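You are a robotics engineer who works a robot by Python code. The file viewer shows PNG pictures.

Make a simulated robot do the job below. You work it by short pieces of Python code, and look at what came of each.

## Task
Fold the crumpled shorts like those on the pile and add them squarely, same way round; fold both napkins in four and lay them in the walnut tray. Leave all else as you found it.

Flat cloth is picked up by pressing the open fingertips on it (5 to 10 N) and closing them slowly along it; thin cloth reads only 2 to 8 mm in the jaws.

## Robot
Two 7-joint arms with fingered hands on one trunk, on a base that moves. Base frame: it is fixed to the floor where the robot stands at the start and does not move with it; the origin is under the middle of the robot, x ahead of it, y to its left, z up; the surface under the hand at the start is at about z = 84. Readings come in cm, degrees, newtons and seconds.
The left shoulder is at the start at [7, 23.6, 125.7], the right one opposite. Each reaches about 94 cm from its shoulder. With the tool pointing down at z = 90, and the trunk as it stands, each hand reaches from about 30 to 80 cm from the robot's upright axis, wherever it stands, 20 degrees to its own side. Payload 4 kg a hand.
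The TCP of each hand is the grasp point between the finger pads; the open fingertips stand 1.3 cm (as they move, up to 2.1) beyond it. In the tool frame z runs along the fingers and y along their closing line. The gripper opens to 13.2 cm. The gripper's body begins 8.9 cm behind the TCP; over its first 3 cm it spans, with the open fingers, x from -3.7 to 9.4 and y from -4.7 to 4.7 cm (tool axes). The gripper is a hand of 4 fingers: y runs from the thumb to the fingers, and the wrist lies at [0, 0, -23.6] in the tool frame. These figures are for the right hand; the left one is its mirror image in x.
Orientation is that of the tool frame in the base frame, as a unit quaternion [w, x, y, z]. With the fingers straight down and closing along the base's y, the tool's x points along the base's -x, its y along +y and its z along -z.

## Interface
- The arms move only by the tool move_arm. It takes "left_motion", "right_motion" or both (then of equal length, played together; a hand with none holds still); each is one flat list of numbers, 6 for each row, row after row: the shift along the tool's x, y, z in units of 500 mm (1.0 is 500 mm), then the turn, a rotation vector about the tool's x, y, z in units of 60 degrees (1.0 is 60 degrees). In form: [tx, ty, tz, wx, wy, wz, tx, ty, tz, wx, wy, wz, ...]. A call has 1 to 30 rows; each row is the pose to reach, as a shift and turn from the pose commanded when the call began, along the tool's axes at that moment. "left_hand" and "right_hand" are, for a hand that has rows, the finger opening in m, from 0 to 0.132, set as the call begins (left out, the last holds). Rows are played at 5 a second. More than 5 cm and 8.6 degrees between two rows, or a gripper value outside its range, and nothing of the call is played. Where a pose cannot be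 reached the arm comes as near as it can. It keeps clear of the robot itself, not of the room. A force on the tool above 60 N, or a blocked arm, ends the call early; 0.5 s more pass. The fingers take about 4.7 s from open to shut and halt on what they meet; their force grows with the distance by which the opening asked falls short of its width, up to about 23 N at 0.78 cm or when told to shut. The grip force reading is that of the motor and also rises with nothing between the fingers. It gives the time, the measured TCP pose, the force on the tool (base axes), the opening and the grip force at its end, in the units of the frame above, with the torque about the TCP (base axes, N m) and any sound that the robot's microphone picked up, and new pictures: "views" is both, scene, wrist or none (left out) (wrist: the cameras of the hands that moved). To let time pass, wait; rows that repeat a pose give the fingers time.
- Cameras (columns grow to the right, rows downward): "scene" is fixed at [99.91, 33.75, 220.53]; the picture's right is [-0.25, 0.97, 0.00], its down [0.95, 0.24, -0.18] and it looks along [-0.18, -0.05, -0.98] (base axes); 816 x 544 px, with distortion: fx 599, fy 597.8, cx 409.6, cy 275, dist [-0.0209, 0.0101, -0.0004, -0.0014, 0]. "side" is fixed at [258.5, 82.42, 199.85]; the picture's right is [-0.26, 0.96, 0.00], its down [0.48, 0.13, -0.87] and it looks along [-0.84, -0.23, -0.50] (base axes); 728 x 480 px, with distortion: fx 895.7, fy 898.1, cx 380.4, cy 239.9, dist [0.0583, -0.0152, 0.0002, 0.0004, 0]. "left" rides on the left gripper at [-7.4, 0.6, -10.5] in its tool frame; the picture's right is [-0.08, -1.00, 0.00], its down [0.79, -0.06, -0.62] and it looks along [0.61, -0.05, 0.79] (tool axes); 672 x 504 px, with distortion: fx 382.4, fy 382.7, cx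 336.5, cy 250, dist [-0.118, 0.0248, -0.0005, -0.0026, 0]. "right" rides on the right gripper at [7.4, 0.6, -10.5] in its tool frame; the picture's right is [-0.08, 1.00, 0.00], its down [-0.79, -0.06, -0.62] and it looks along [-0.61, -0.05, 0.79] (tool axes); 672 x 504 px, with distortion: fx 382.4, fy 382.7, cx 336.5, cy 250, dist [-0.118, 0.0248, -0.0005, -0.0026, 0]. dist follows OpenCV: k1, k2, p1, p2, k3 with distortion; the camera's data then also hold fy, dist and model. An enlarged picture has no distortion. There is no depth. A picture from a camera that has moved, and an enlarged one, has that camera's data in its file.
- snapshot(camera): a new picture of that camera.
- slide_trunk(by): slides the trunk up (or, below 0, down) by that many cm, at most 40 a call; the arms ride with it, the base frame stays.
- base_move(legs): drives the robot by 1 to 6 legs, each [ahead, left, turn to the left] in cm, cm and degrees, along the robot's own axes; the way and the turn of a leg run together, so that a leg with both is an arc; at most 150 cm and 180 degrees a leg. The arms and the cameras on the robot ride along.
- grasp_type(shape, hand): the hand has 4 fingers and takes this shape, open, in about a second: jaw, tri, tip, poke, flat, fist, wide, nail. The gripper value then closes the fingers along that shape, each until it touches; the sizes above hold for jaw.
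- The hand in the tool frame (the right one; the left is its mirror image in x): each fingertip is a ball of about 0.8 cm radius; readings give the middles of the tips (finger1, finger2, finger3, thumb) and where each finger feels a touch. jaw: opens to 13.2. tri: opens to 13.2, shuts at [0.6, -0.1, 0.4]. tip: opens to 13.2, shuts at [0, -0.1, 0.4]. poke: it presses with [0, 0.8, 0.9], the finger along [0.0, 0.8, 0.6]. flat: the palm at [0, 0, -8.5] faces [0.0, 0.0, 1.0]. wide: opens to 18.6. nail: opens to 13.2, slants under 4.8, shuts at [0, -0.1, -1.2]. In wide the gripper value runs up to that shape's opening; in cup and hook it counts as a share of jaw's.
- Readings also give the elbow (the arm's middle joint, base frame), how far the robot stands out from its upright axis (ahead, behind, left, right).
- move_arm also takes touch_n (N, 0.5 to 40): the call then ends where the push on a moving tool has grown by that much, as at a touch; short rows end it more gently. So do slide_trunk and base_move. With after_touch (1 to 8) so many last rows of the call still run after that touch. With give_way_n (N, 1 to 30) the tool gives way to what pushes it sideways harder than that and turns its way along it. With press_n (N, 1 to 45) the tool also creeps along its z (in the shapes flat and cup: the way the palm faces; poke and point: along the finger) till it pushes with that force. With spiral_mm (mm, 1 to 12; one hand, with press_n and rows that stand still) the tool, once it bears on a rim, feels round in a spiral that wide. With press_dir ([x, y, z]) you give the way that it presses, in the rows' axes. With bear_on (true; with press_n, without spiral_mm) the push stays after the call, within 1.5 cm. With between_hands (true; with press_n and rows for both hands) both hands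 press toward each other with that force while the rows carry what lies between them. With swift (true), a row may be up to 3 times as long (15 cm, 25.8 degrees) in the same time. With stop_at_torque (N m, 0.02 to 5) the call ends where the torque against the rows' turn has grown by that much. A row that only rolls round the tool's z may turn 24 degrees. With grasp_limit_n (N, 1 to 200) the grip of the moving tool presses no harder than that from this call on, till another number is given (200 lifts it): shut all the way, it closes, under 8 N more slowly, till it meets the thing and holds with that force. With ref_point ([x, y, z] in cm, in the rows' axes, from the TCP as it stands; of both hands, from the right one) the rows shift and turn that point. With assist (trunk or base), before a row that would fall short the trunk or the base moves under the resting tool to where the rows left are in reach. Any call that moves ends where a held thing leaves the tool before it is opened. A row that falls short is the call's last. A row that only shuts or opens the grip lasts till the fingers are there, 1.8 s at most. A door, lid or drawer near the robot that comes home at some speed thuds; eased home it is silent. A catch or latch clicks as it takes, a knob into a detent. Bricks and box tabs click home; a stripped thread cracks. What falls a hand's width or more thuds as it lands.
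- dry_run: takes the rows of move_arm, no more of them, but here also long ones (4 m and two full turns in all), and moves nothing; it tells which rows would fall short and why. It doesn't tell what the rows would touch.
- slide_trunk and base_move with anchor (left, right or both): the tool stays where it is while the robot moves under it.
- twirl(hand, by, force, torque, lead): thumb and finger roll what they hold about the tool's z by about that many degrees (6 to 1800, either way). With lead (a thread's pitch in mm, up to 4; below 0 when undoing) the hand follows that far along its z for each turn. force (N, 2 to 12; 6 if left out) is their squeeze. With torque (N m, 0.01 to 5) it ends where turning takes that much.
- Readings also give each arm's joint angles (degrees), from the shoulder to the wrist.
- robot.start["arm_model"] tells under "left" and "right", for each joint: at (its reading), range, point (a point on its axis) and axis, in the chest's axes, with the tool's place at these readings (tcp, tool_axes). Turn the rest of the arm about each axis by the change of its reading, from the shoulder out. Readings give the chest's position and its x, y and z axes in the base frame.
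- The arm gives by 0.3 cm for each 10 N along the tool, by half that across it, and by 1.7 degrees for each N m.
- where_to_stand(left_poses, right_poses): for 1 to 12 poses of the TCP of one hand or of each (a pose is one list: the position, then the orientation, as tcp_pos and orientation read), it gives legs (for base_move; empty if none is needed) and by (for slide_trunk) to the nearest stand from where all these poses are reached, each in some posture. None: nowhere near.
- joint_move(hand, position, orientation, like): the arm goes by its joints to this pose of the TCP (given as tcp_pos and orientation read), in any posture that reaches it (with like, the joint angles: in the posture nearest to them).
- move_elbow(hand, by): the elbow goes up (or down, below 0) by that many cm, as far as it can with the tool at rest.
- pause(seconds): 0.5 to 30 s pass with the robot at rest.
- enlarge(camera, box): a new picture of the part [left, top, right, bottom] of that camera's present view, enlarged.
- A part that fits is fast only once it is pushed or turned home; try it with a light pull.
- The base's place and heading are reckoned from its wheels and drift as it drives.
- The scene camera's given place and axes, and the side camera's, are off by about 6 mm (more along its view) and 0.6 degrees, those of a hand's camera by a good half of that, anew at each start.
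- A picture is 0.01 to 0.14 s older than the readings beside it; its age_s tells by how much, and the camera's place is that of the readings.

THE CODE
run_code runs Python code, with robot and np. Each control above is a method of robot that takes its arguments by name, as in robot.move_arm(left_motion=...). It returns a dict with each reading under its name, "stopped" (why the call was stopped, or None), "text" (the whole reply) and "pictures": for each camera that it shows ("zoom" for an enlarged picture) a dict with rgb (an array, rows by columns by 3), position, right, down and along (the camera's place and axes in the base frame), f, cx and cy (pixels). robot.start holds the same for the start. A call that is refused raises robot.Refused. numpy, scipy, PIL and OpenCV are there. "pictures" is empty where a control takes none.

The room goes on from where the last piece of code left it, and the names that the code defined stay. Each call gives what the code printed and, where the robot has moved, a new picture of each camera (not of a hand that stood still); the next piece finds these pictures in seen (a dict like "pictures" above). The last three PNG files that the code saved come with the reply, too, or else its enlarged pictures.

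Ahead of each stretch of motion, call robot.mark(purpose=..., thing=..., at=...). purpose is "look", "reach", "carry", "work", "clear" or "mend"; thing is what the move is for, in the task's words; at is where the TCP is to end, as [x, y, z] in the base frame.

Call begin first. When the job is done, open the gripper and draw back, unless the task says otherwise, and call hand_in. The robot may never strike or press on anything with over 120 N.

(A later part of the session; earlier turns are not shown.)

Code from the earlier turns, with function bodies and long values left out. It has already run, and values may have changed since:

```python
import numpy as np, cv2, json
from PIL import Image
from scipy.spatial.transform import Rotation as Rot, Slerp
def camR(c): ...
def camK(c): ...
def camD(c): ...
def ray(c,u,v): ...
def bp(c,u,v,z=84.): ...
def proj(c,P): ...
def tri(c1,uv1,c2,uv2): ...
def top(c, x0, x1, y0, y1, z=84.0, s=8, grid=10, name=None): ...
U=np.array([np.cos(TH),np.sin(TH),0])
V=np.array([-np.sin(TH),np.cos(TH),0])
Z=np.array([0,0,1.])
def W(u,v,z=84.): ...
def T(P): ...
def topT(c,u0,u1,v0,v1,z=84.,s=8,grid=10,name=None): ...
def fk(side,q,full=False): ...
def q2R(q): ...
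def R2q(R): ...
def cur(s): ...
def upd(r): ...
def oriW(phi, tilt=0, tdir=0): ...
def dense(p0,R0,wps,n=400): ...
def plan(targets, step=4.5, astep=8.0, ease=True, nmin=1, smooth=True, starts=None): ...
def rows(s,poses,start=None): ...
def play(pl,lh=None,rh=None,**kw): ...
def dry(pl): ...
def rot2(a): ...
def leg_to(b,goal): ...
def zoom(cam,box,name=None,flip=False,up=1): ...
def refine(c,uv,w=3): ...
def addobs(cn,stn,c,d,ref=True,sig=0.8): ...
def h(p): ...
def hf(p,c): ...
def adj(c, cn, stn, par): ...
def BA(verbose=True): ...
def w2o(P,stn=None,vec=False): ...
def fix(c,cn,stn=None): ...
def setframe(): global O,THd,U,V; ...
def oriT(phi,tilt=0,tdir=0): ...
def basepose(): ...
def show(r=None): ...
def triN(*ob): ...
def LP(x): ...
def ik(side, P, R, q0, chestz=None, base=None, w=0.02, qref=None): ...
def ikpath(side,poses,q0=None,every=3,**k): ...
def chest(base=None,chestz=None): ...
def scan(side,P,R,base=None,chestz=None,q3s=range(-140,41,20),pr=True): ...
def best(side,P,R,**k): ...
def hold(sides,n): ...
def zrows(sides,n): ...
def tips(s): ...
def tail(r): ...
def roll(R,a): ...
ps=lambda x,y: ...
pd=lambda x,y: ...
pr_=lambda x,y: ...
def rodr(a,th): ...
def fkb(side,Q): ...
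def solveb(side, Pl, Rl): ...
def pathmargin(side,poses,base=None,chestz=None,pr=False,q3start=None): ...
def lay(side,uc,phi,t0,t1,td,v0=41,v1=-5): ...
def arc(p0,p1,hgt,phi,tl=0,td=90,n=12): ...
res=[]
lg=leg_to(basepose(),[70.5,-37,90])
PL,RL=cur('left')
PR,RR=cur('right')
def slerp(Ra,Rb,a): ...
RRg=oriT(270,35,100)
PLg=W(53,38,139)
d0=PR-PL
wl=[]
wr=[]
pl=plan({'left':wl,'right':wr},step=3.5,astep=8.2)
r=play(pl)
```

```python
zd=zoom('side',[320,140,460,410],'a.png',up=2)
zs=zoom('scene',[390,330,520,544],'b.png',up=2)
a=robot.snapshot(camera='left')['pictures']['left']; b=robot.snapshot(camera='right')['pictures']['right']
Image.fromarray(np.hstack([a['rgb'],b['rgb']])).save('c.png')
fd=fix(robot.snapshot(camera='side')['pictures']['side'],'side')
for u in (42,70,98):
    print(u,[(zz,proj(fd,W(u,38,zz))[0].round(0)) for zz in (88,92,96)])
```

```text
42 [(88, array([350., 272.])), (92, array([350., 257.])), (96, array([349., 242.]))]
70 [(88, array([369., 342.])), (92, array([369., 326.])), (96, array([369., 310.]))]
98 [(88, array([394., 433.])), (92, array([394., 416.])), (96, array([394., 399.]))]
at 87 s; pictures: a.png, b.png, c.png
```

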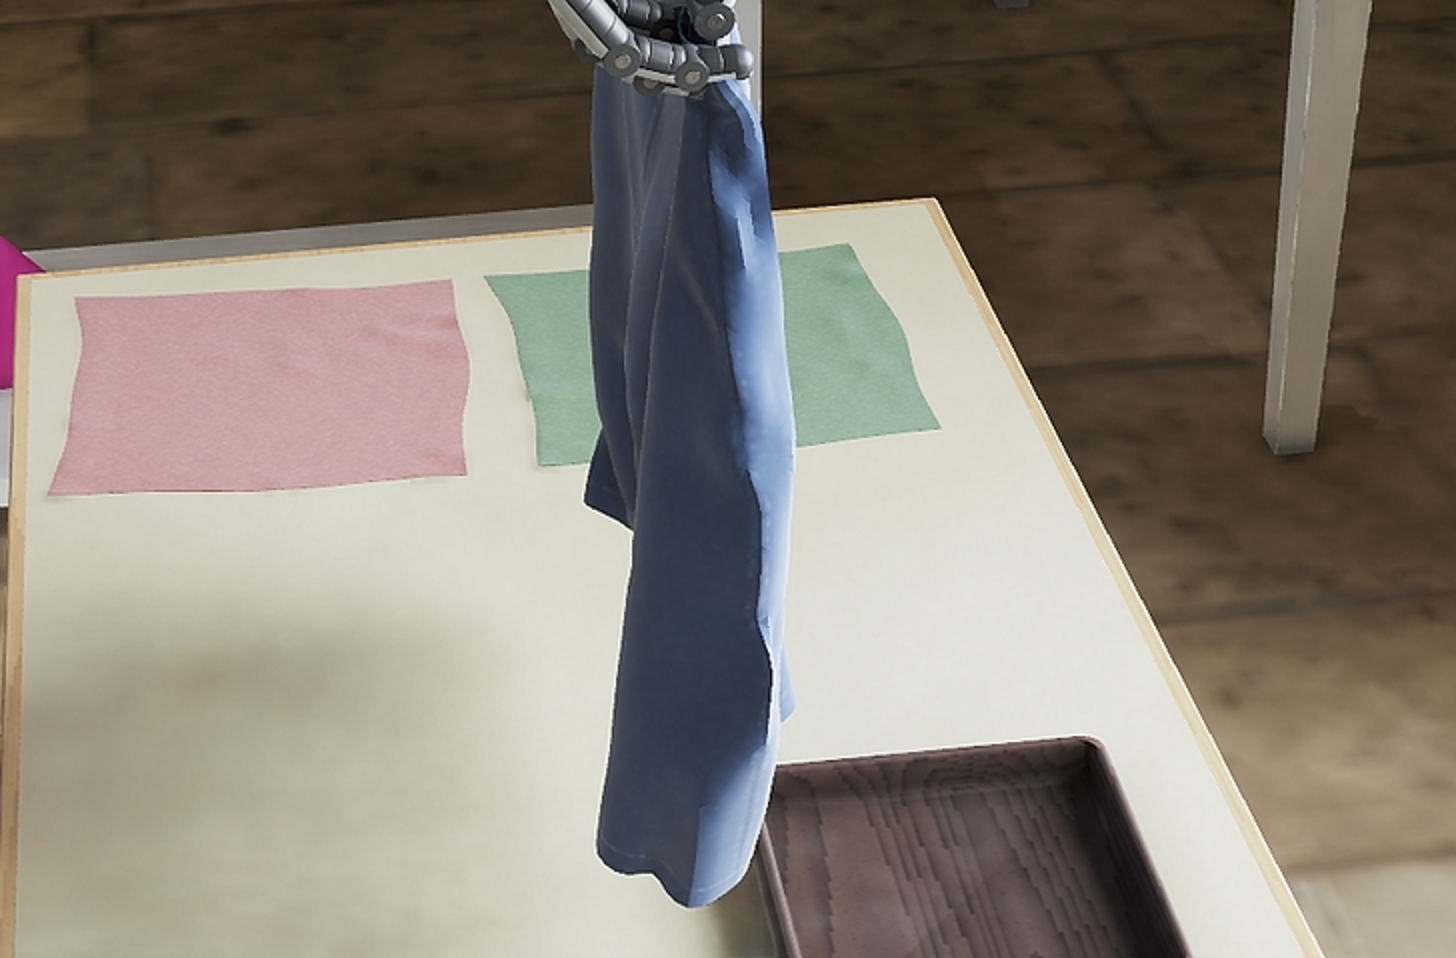

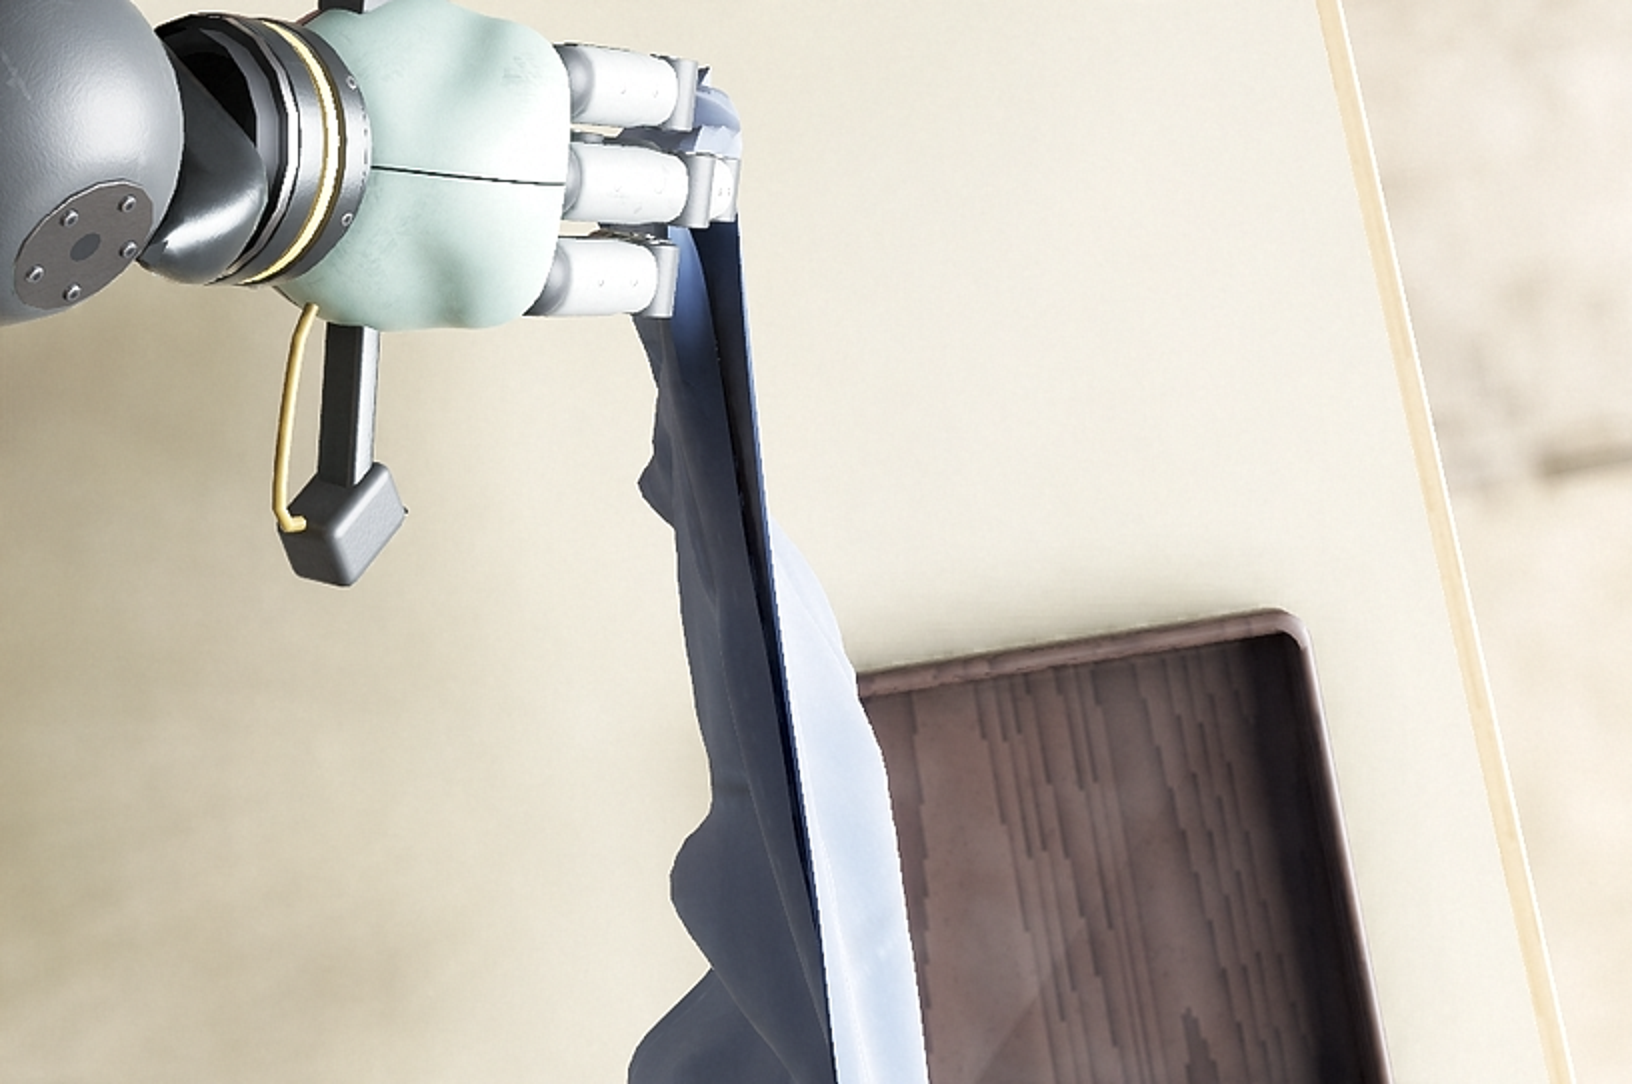

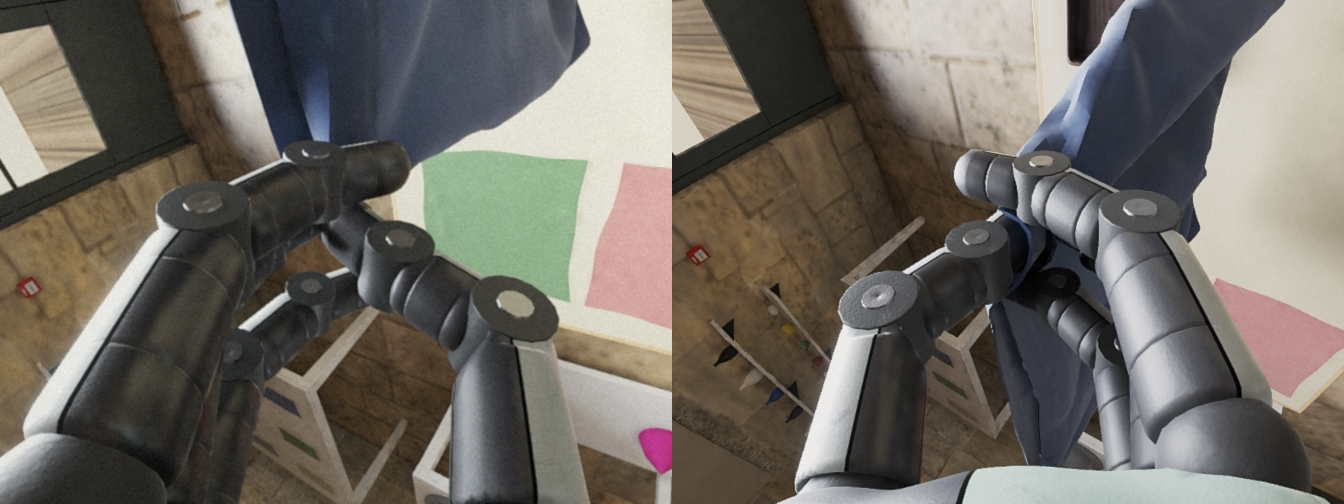

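```python
wp=[(43.5,138.5,40),(46.5,136.8,42),(39,129.5,37),(18,108.5,22),(-1,90.5,8),(-5.5,86.6,5)]
tg={'left':[(W(53.55,v,z),oriT(72+ (8*i/5),t,80+2*i)) for i,(v,z,t) in enumerate(wp)],'right':[(W(87.45,v,z),oriT(270,t,100-2*i)) for i,(v,z,t) in enumerate(wp)]}
pl=plan(tg,step=3.6); d=dry(pl)
print(pathmargin('left',pl['left'],pr=True),pathmargin('right',pl['right'],pr=True))
```

```text
24 rows; every row is in reach
left fingertips at the last pose, as now bent (base frame): [[120.3, -7.5, 86.6], [117.5, -6.1, 86.0], [115.9, -8.7, 86.8], [117.9, -7.5, 86.8]]
right fingertips at the last pose, as now bent (base frame): [[150.8, 9.4, 86.7], [149.8, 6.2, 85.6], [146.9, 7.0, 86.3], [149.2, 7.5, 86.5]]
    [ 53.  40. 139.] [ 125.   26. -120.   75.  -55.   10.  127.] m 27 [ 35.  -2. 163.]
    [ 54.  42. 132.] [ 115.   27. -115.   76.  -54.   -2.  127.] m 30 [ 34.   0. 158.]
    [ 54.  31. 122.] [ 114.   33. -120.   98.  -55.   -9.  140.] m 27 [ 30.  -1. 157.]
    [ 54.  21. 112.] [ 105.   37. -120.  111.  -57.  -18.  147.] m 25 [ 29.  -1. 152.]
    [ 54.  11. 102.] [  88.   40. -115.  117.  -61.  -29.  151.] m 21 [ 27.  -1. 144.]
    [54.  1. 92.] [  68.   41. -110.  117.  -61.  -39.  148.] m 23 [ 26.  -4. 134.]
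    [54. -5. 87.] [  57.   41. -110.  113.  -56.  -43.  145.] m 27 [ 27.  -7. 130.]
    [ 88.  40. 139.] [ 125.   24. -120.   73.  -55.   11.  -36.] m 27 [106.  -2. 163.]
    [ 87.  42. 132.] [ 115.   25. -115.   75.  -54.   -1.  -38.] m 30 [107.  -0. 158.]
    [ 87.  31. 122.] [ 114.   32. -120.   97.  -54.   -9.  -26.] m 27 [110.  -2. 157.]
    [ 87.  21. 112.] [ 105.   36. -120.  110.  -57.  -18.  -20.] m 27 [112.  -1. 152.]
    [ 87.  11. 102.] [  92.   37. -120.  117.  -58.  -27.  -16.] m 26 [113.  -1. 145.]
    [87.  1. 92.] [  76.   37. -120.  117.  -55.  -36.  -18.] m 27 [113.  -2. 137.]
    [87. -6. 87.] [  61.   39. -115.  113.  -54.  -42.  -24.] m 30 [114.  -6. 131.]
21.03855531942034 26.484665916052073
at 89 s; pictures: scene, side
```

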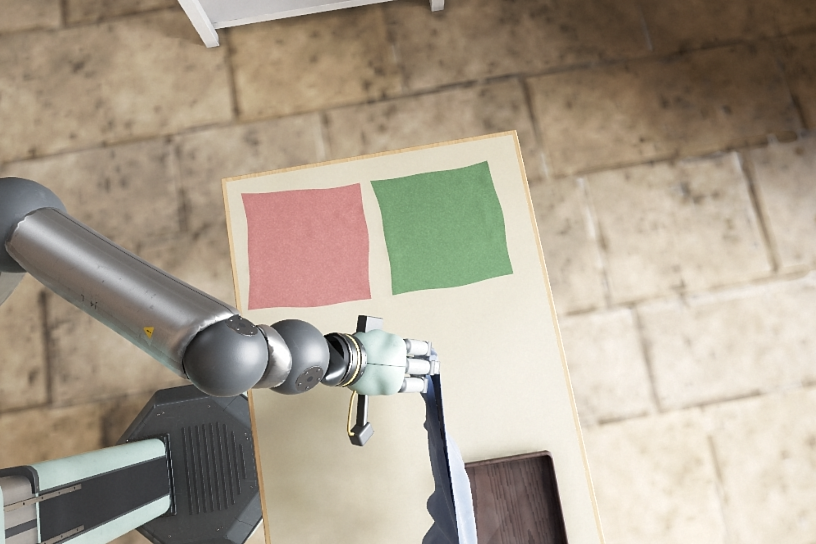

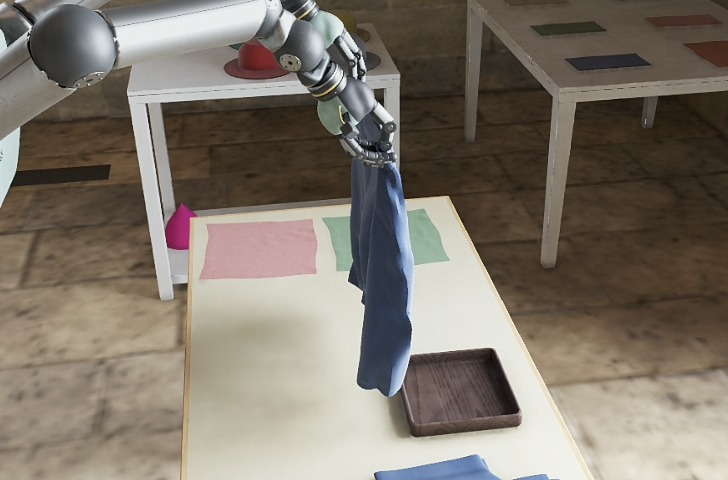

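```python
robot.mark(purpose='work',thing='shorts: lay out flat',at=LP(W(87.45,-5.5,86.6)))
r=play(pl); show(r); print(tail(r))
```

```text
t 94.9 stopped: None base [ 69.94 -37.36  89.64] chest z 145.72
  left T [52.95 -5.48 86.77] phiT 80.3 tilt 5.2 F [4.3, 2.5, 0.5] w 0.0 g 23.1 q [64.8, 38.1, -120.0, 114.8, -52.1, -41.2, 149.9] elb [ 27.68  -4.36 132.  ]
  right T [87.31 -5.45 86.65] phiT -90.2 tilt 5.4 F [-4.6, -1.9, -0.1] w 0.0 g 22.8 q [68.7, 34.9, -125.4, 114.4, -48.7, -39.7, -18.9] elb [111.86  -3.53 133.21]
["left joints allow a turn about the tool's z of: [330.0, -30.0]", "right joints allow a turn about the tool's z of: [210.0, -160.0]"]
at 95 s; pictures: scene, right, left, side
```

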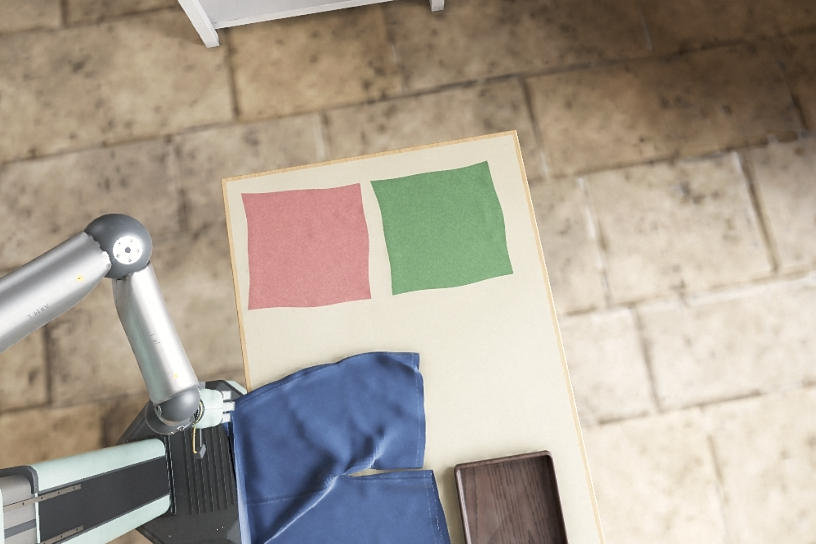

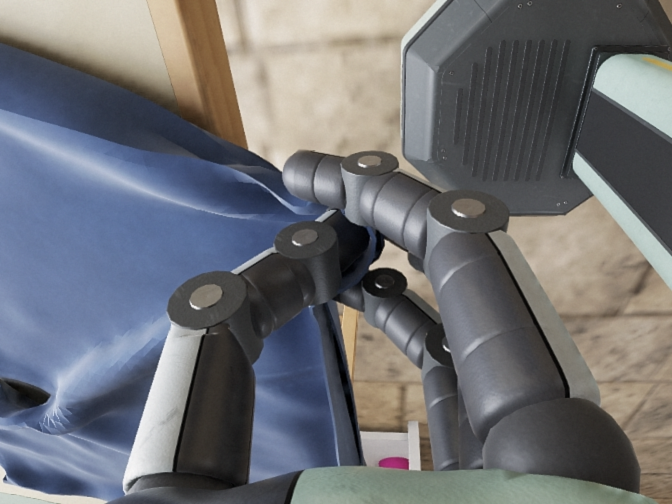

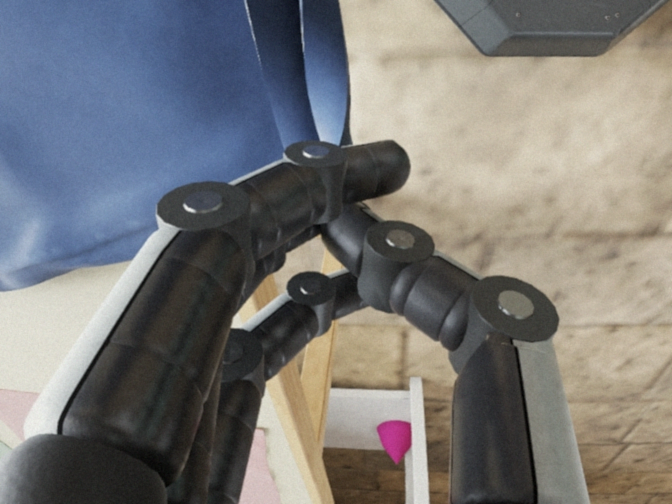

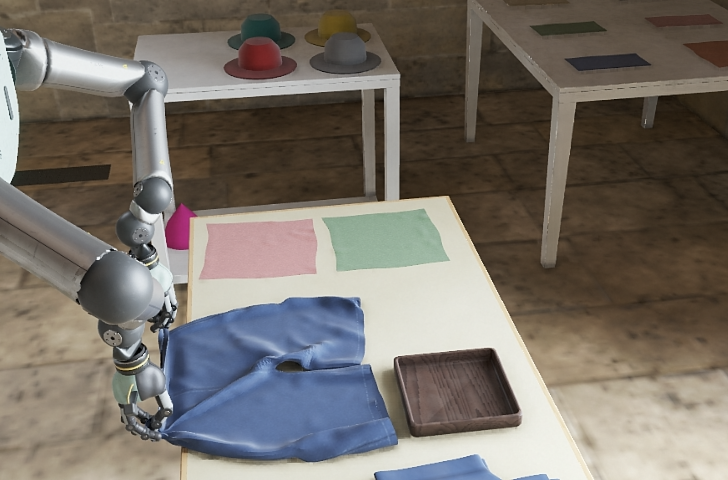

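```python
zd=zoom('side',[140,285,420,470],'a.png',up=2)
zs=zoom('scene',[210,335,460,544],'b.png',up=2)
fs,fd=fix(zs,'scene'),fix(zd,'side')
im=np.hstack([topT(fs,35,105,-10,48,z=84.4,s=12,grid=5),topT(fd,35,105,-10,48,z=84.4,s=12,grid=5)]); Image.fromarray(im).save('c.png')
```

```text
at 95 s; pictures: a.png, b.png, c.png
```

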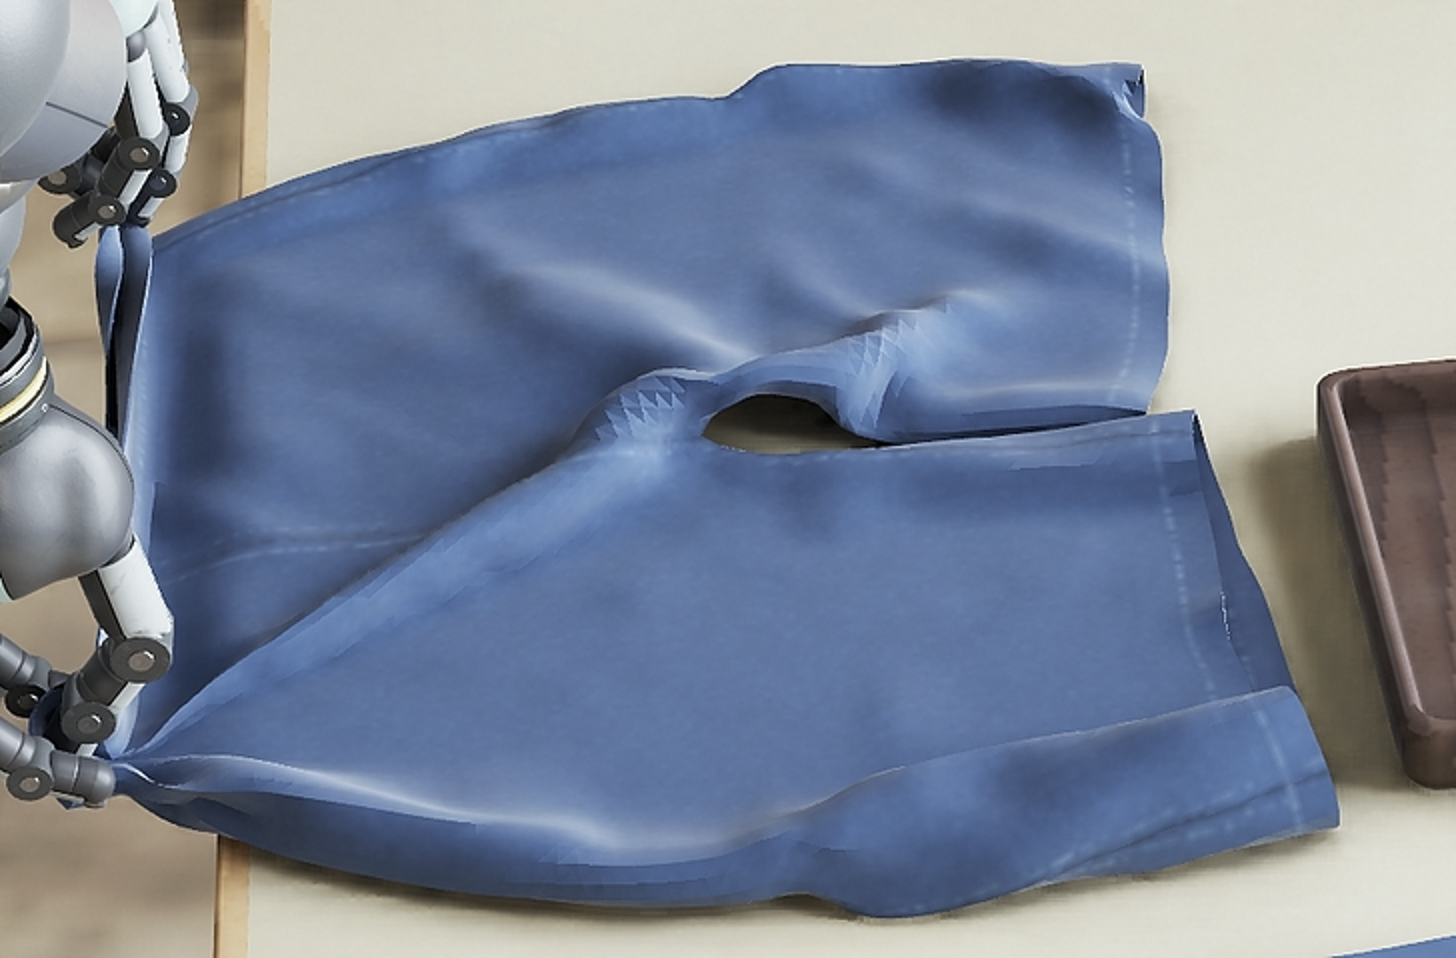

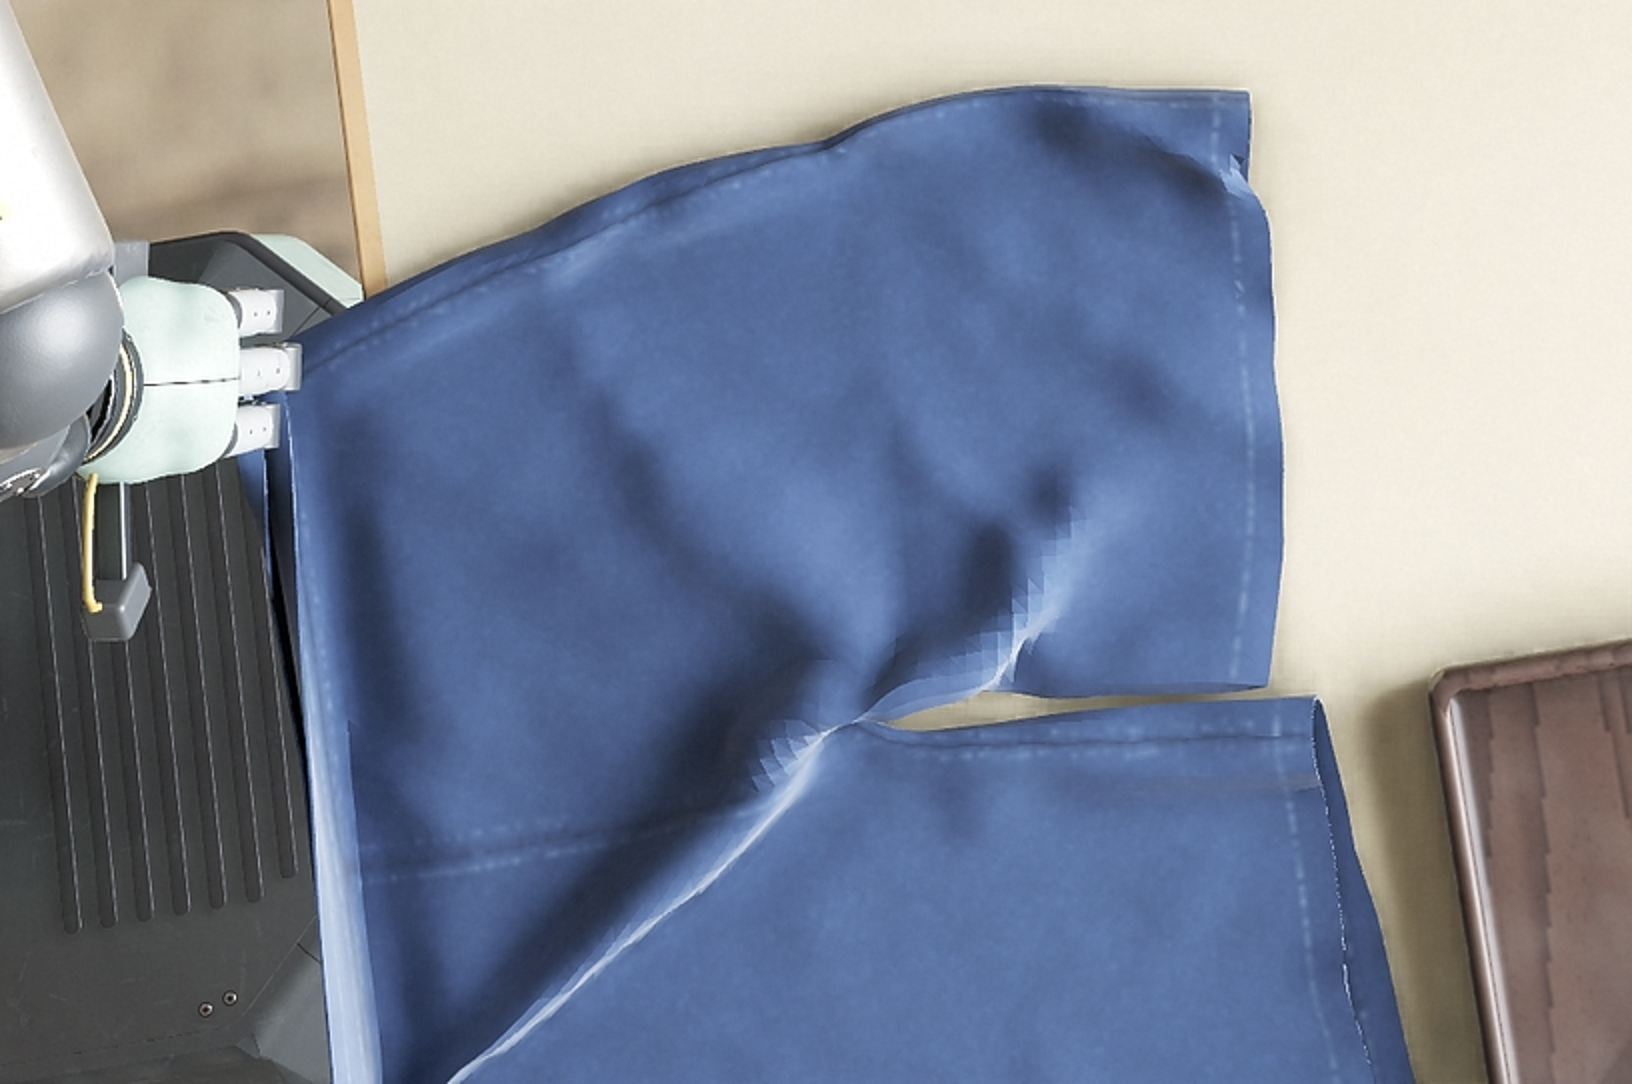

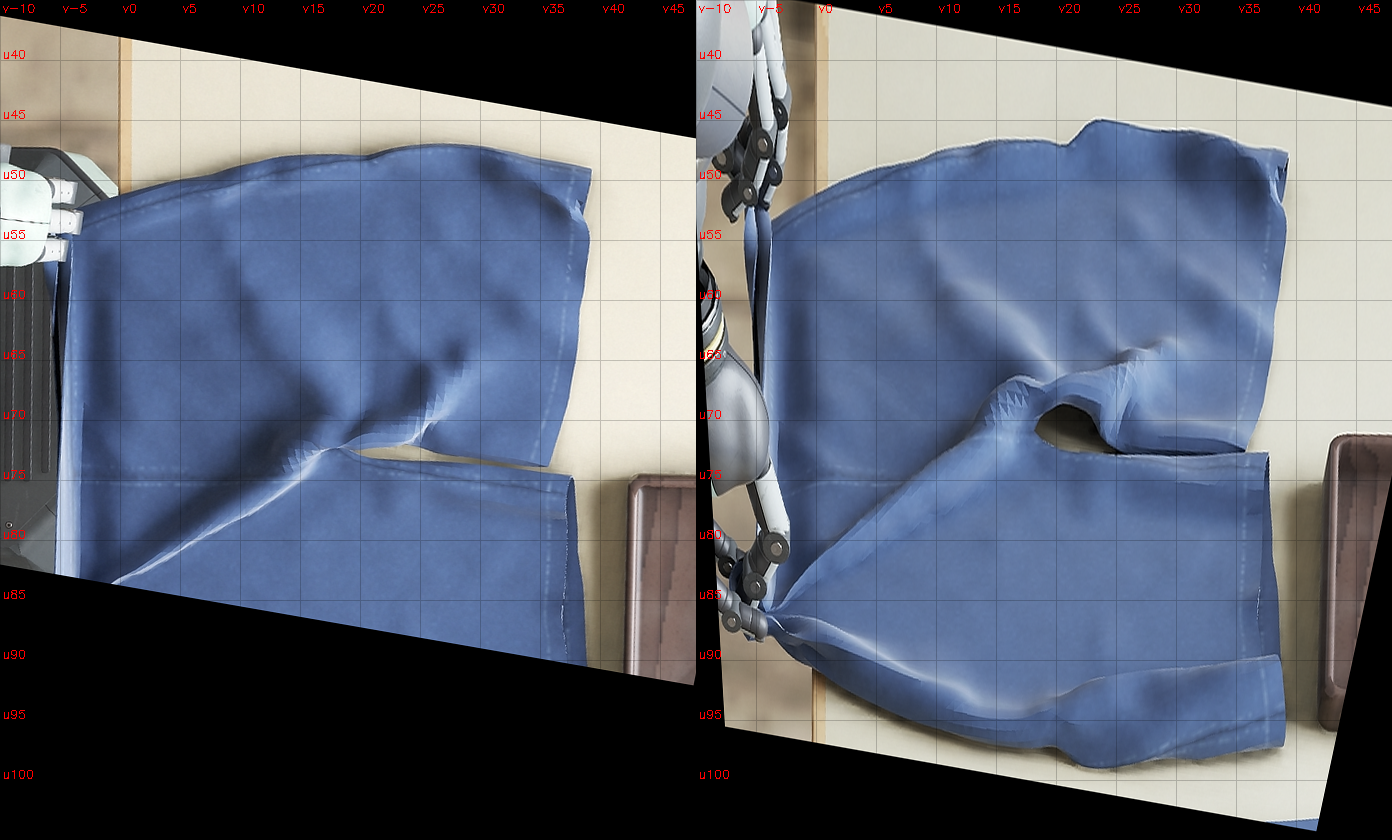

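```python
z1=zoom('side',[135,385,255,465],'a.png',up=2)
z2=zoom('right',[0,30,400,330],'b.png',up=2)
z3=zoom('right',[220,200,440,480],'c.png',up=2)
```

```text
at 95 s; pictures: a.png, b.png, c.png
```

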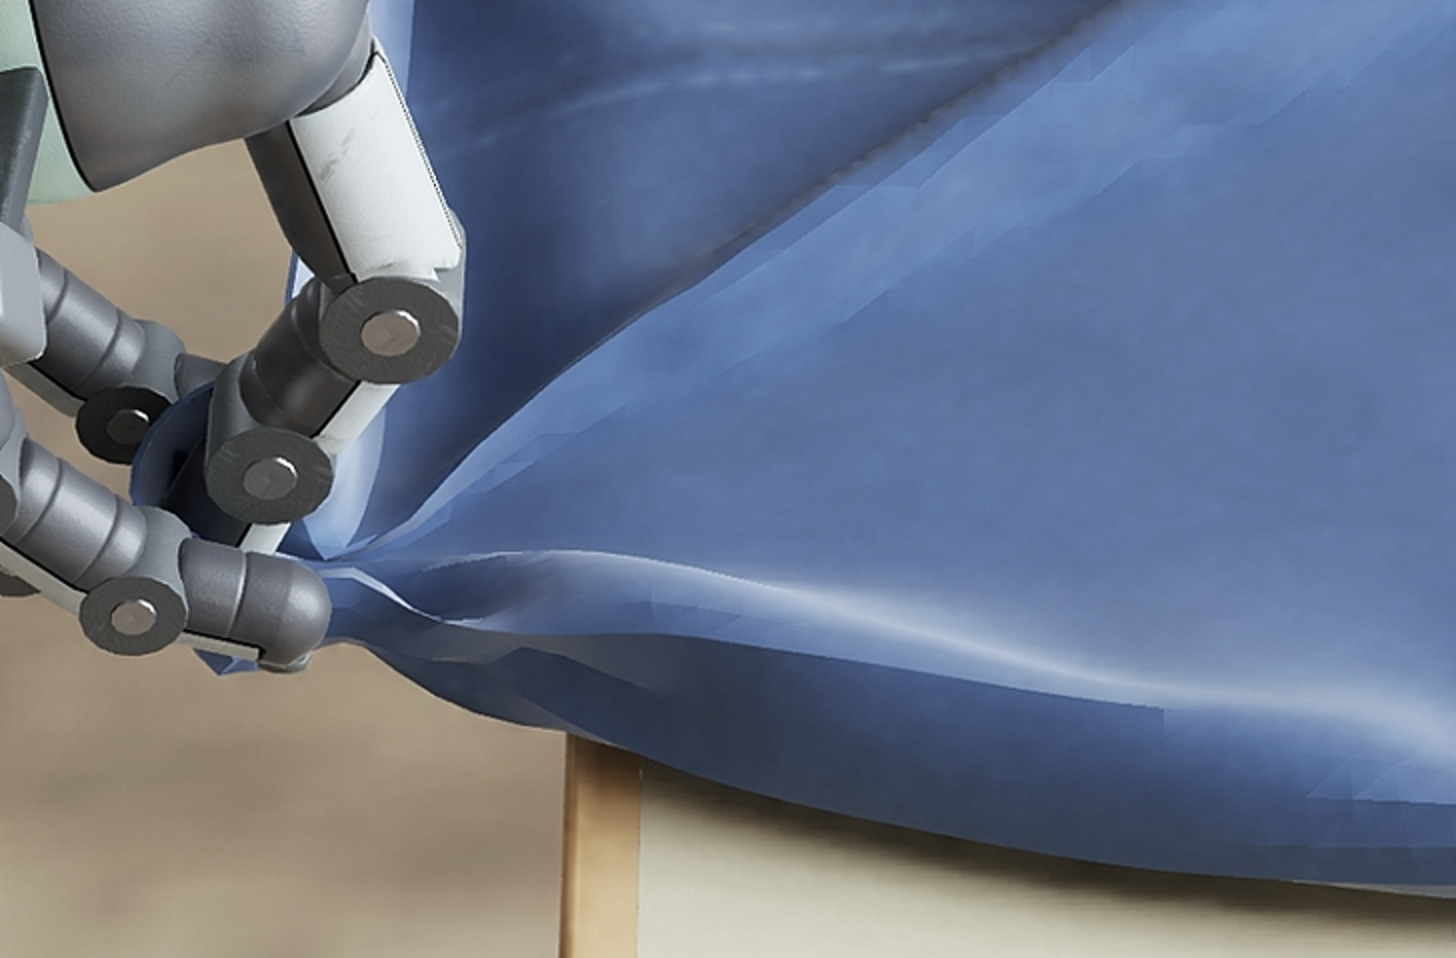

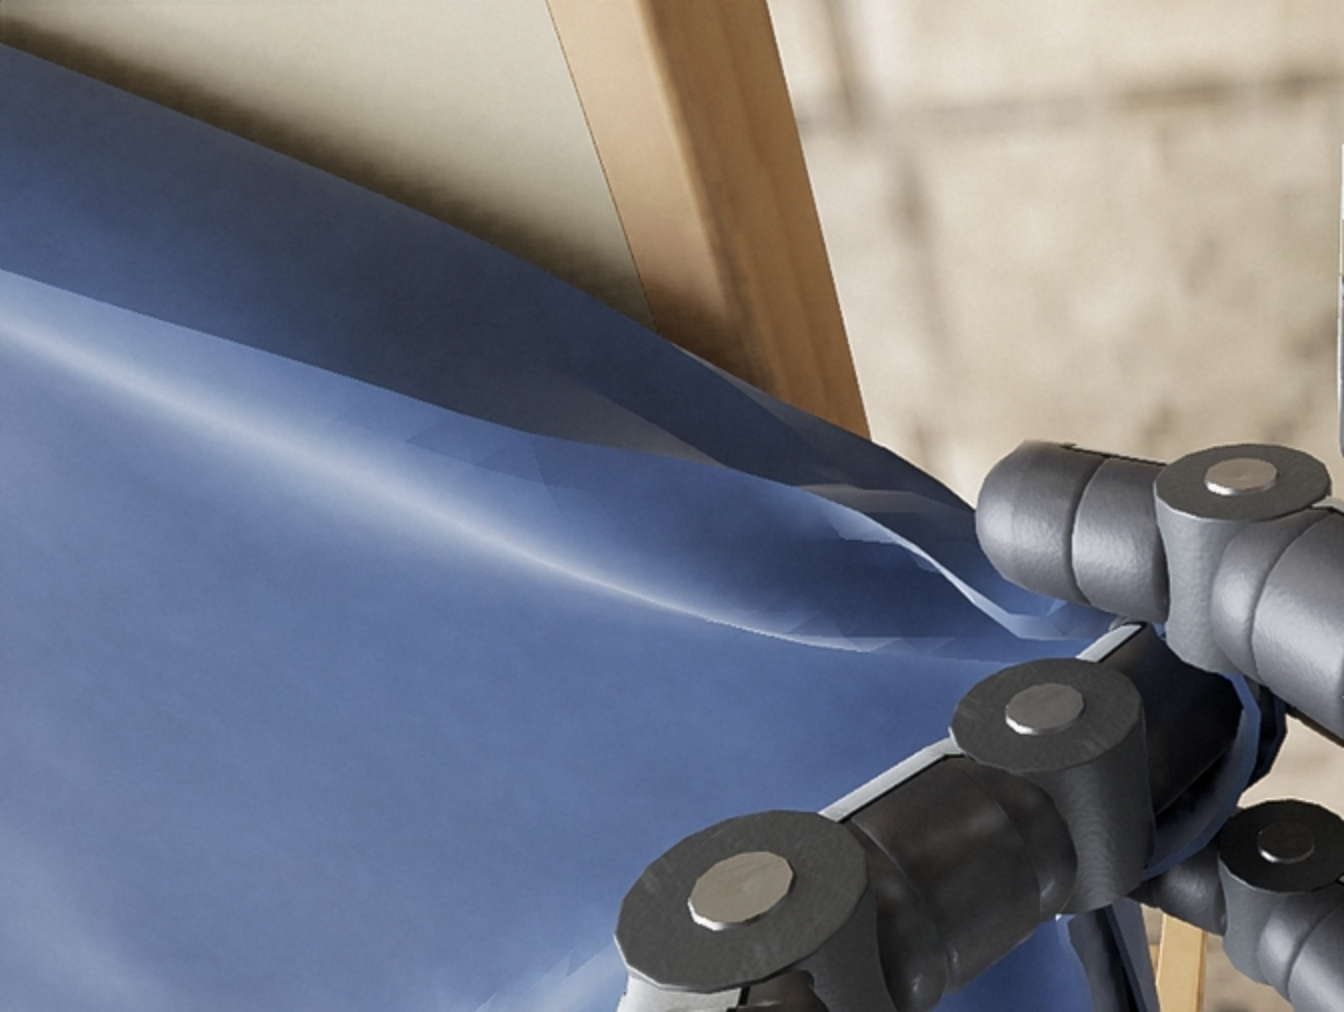

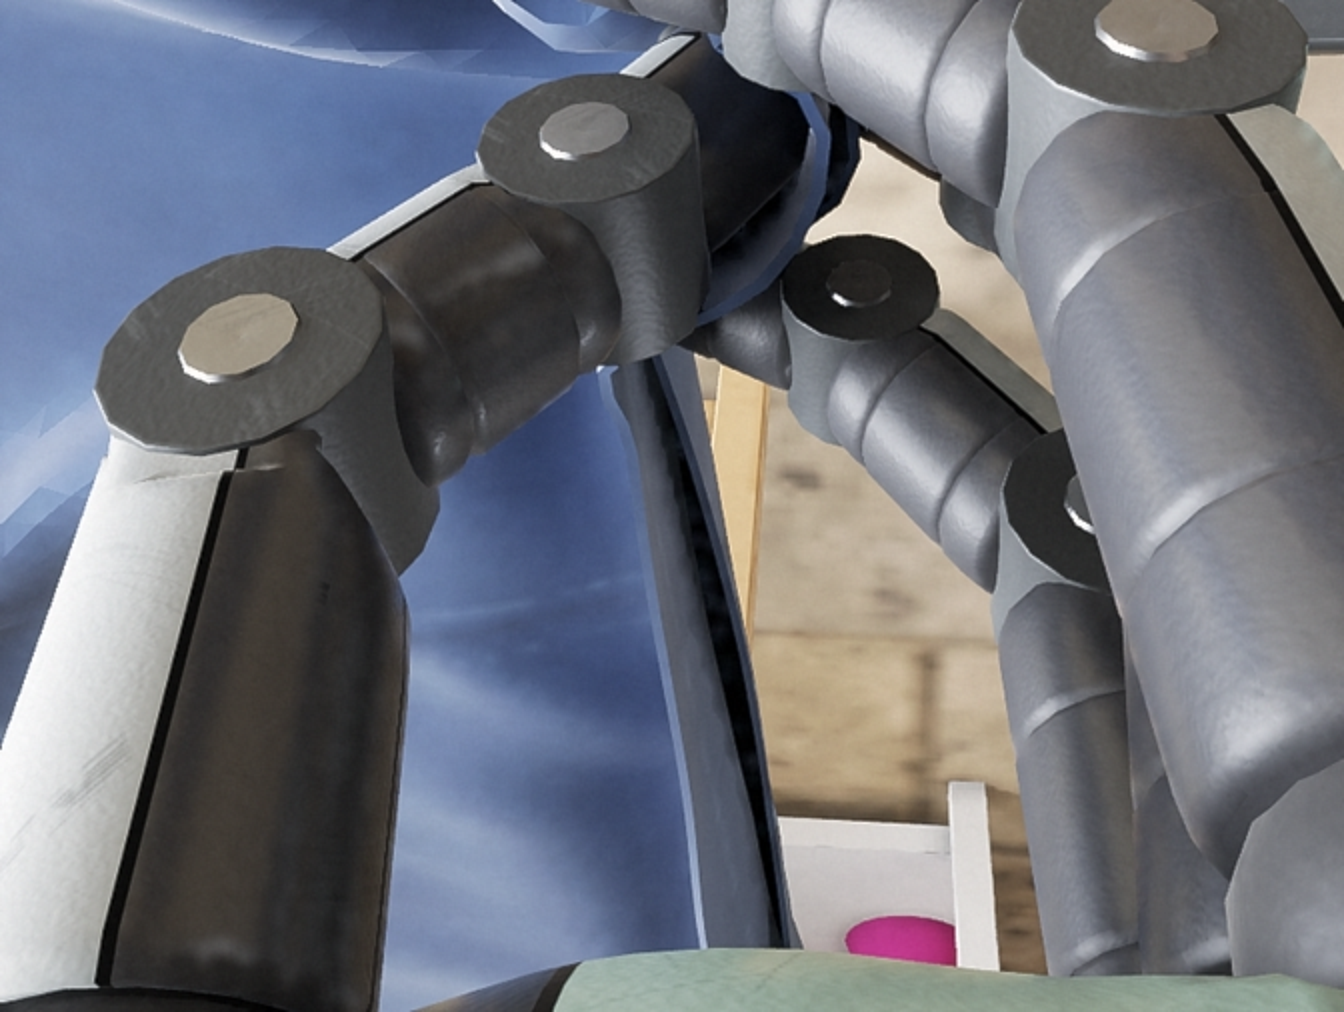

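```python
def pm(side,pts,phi,base,cz,tl=0,td=90): return pathmargin(side,[(W(*p),oriT(phi,tl,td)) for p in pts],base,cz)
for cz in (126,131,136):
  for b in ((86,-27,90),(90,-28,90),(94,-28,95),(96,-27,105),(100,-26,112)):
    print(cz,b,'Lhem %.0f'%pm('left',[(49,37,95),(49,37,85.4),(43,38,87)],0,b,cz),'Rhem %.0f'%pm('right',[(97,37,95),(97,37,85.4),(102,38,87)],180,b,cz),
      'Lnear %.0f'%pm('left',[(91,3,95),(91,3,85.4),(88,3,97),(82,3,103)],0,b,cz),'Lnear180 %.0f'%pm('left',[(91,3,95),(91,3,85.4),(88,3,97),(82,3,103)],180,b,cz))
for cz in (126,131,136):
  for b in ((50,-27,90),(55,-27,95),(60,-27,105),(64,-26,112)):
    print(cz,b,'Rend %.0f'%pm('right',[(55,38,108),(48,38,98),(44,38,86)],180,b,cz),'Lend %.0f'%pm('left',[(58,3,103),(54,3,95),(53,3,86)],0,b,cz))
```

```text
126 (86, -27, 90) Lhem 15 Rhem 18 Lnear 5 Lnear180 5
126 (90, -28, 90) Lhem 12 Rhem 17 Lnear 2 Lnear180 2
126 (94, -28, 95) Lhem 2 Rhem 17 Lnear 2 Lnear180 2
126 (96, -27, 105) Lhem -99 Rhem 18 Lnear 7 Lnear180 7
126 (100, -26, 112) Lhem -99 Rhem 18 Lnear 9 Lnear180 9
131 (86, -27, 90) Lhem 17 Rhem 20 Lnear 6 Lnear180 6
131 (90, -28, 90) Lhem 7 Rhem 19 Lnear 3 Lnear180 3
131 (94, -28, 95) Lhem 7 Rhem 20 Lnear 3 Lnear180 3
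131 (96, -27, 105) Lhem -99 Rhem 21 Lnear 8 Lnear180 8
131 (100, -26, 112) Lhem -99 Rhem 21 Lnear 9 Lnear180 9
136 (86, -27, 90) Lhem 15 Rhem 22 Lnear 8 Lnear180 8
136 (90, -28, 90) Lhem 9 Rhem 15 Lnear 5 Lnear180 5
136 (94, -28, 95) Lhem -99 Rhem 20 Lnear 6 Lnear180 6
136 (96, -27, 105) Lhem -99 Rhem 22 Lnear 10 Lnear180 10
136 (100, -26, 112) Lhem -99 Rhem 22 Lnear 12 Lnear180 12
126 (50, -27, 90) Rend -2 Lend 18
126 (55, -27, 95) Rend -16 Lend 15
126 (60, -27, 105) Rend 8 Lend 16
126 (64, -26, 112) Rend 14 Lend 15
131 (50, -27, 90) Rend -11 Lend 17
131 (55, -27, 95) Rend -11 Lend 17
131 (60, -27, 105) Rend 2 Lend 18
131 (64, -26, 112) Rend 12 Lend 18
136 (50, -27, 90) Rend -6 Lend 16
136 (55, -27, 95) Rend -6 Lend 18
136 (60, -27, 105) Rend -99 Lend 18
136 (64, -26, 112) Rend -1 Lend 18
at 95 s; pictures: none, as the robot has not moved
```

```python
robot.mark(purpose='clear',thing='shorts: let go of the waistband',at=LP(W(88,-5,96)))
PL,RL=cur('left'); PR,RR=cur('right')
wl=[(PL+0.25*U*i,RL) for i in range(1,8)]
wr=[(PR+0.2*U*i,RR) for i in range(1,8)]
p2=plan({'left':[(wl[-1][0]+4*Z-0.5*V,RL),(W(52,-2,101),oriT(65))],'right':[(wr[-1][0]+4*Z+1*U-0.5*V,RR),(W(89,-2,101),oriT(285))]},step=3,starts={'left':wl[-1],'right':wr[-1]})
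pl={'left':wl+p2['left'],'right':wr+p2['right']}
d=dry(pl)
if 'every row' in d['text']:
    r=play(pl,lh=5,rh=6); show(r); print(tail(r))
    zd=zoom('side',[140,285,420,470],'a.png',up=2)
    zs=zoom('scene',[210,335,460,544])
    fs,fd=fix(zs,'scene'),fix(zd,'side')
    im=np.hstack([topT(fs,35,105,-10,48,z=84.4,s=12,grid=5),topT(fd,35,105,-10,48,z=84.4,s=12,grid=5)]); Image.fromarray(im).save('c.png')
```

```text
14 rows; every row is in reach
left fingertips at the last pose, as now bent (base frame): [[117.8, -5.4, 101.0], [115.5, -3.2, 100.1], [113.2, -5.3, 101.0], [115.5, -4.5, 101.0]]
right fingertips at the last pose, as now bent (base frame): [[150.4, 13.7, 100.9], [150.2, 10.3, 100.0], [147.1, 10.4, 100.7], [149.3, 11.5, 100.8]]
t 98.8 stopped: None base [ 69.94 -37.36  89.64] chest z 145.72
  left T [ 52.    -2.08 100.85] phiT 64.6 tilt 0.6 F [-0.1, 0.0, 0.0] w 5.0 g 0.0 q [82.7, 43.0, -110.9, 127.7, -72.6, -19.6, 147.9] elb [ 25.37  -2.95 141.11]
  right T [ 89.13  -2.02 100.93] phiT -75.2 tilt 0.6 F [0.0, -0.1, 0.0] w 6.04 g 0.0 q [89.5, 41.3, -119.3, 127.6, -66.0, -17.4, -22.8] elb [114.92  -2.88 144.01]
["left joints allow a turn about the tool's z of: [320.0, -20.0]", "right joints allow a turn about the tool's z of: [190.0, -150.0]"]
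at 99 s; pictures: scene, right, left, side, a.png, c.png
```

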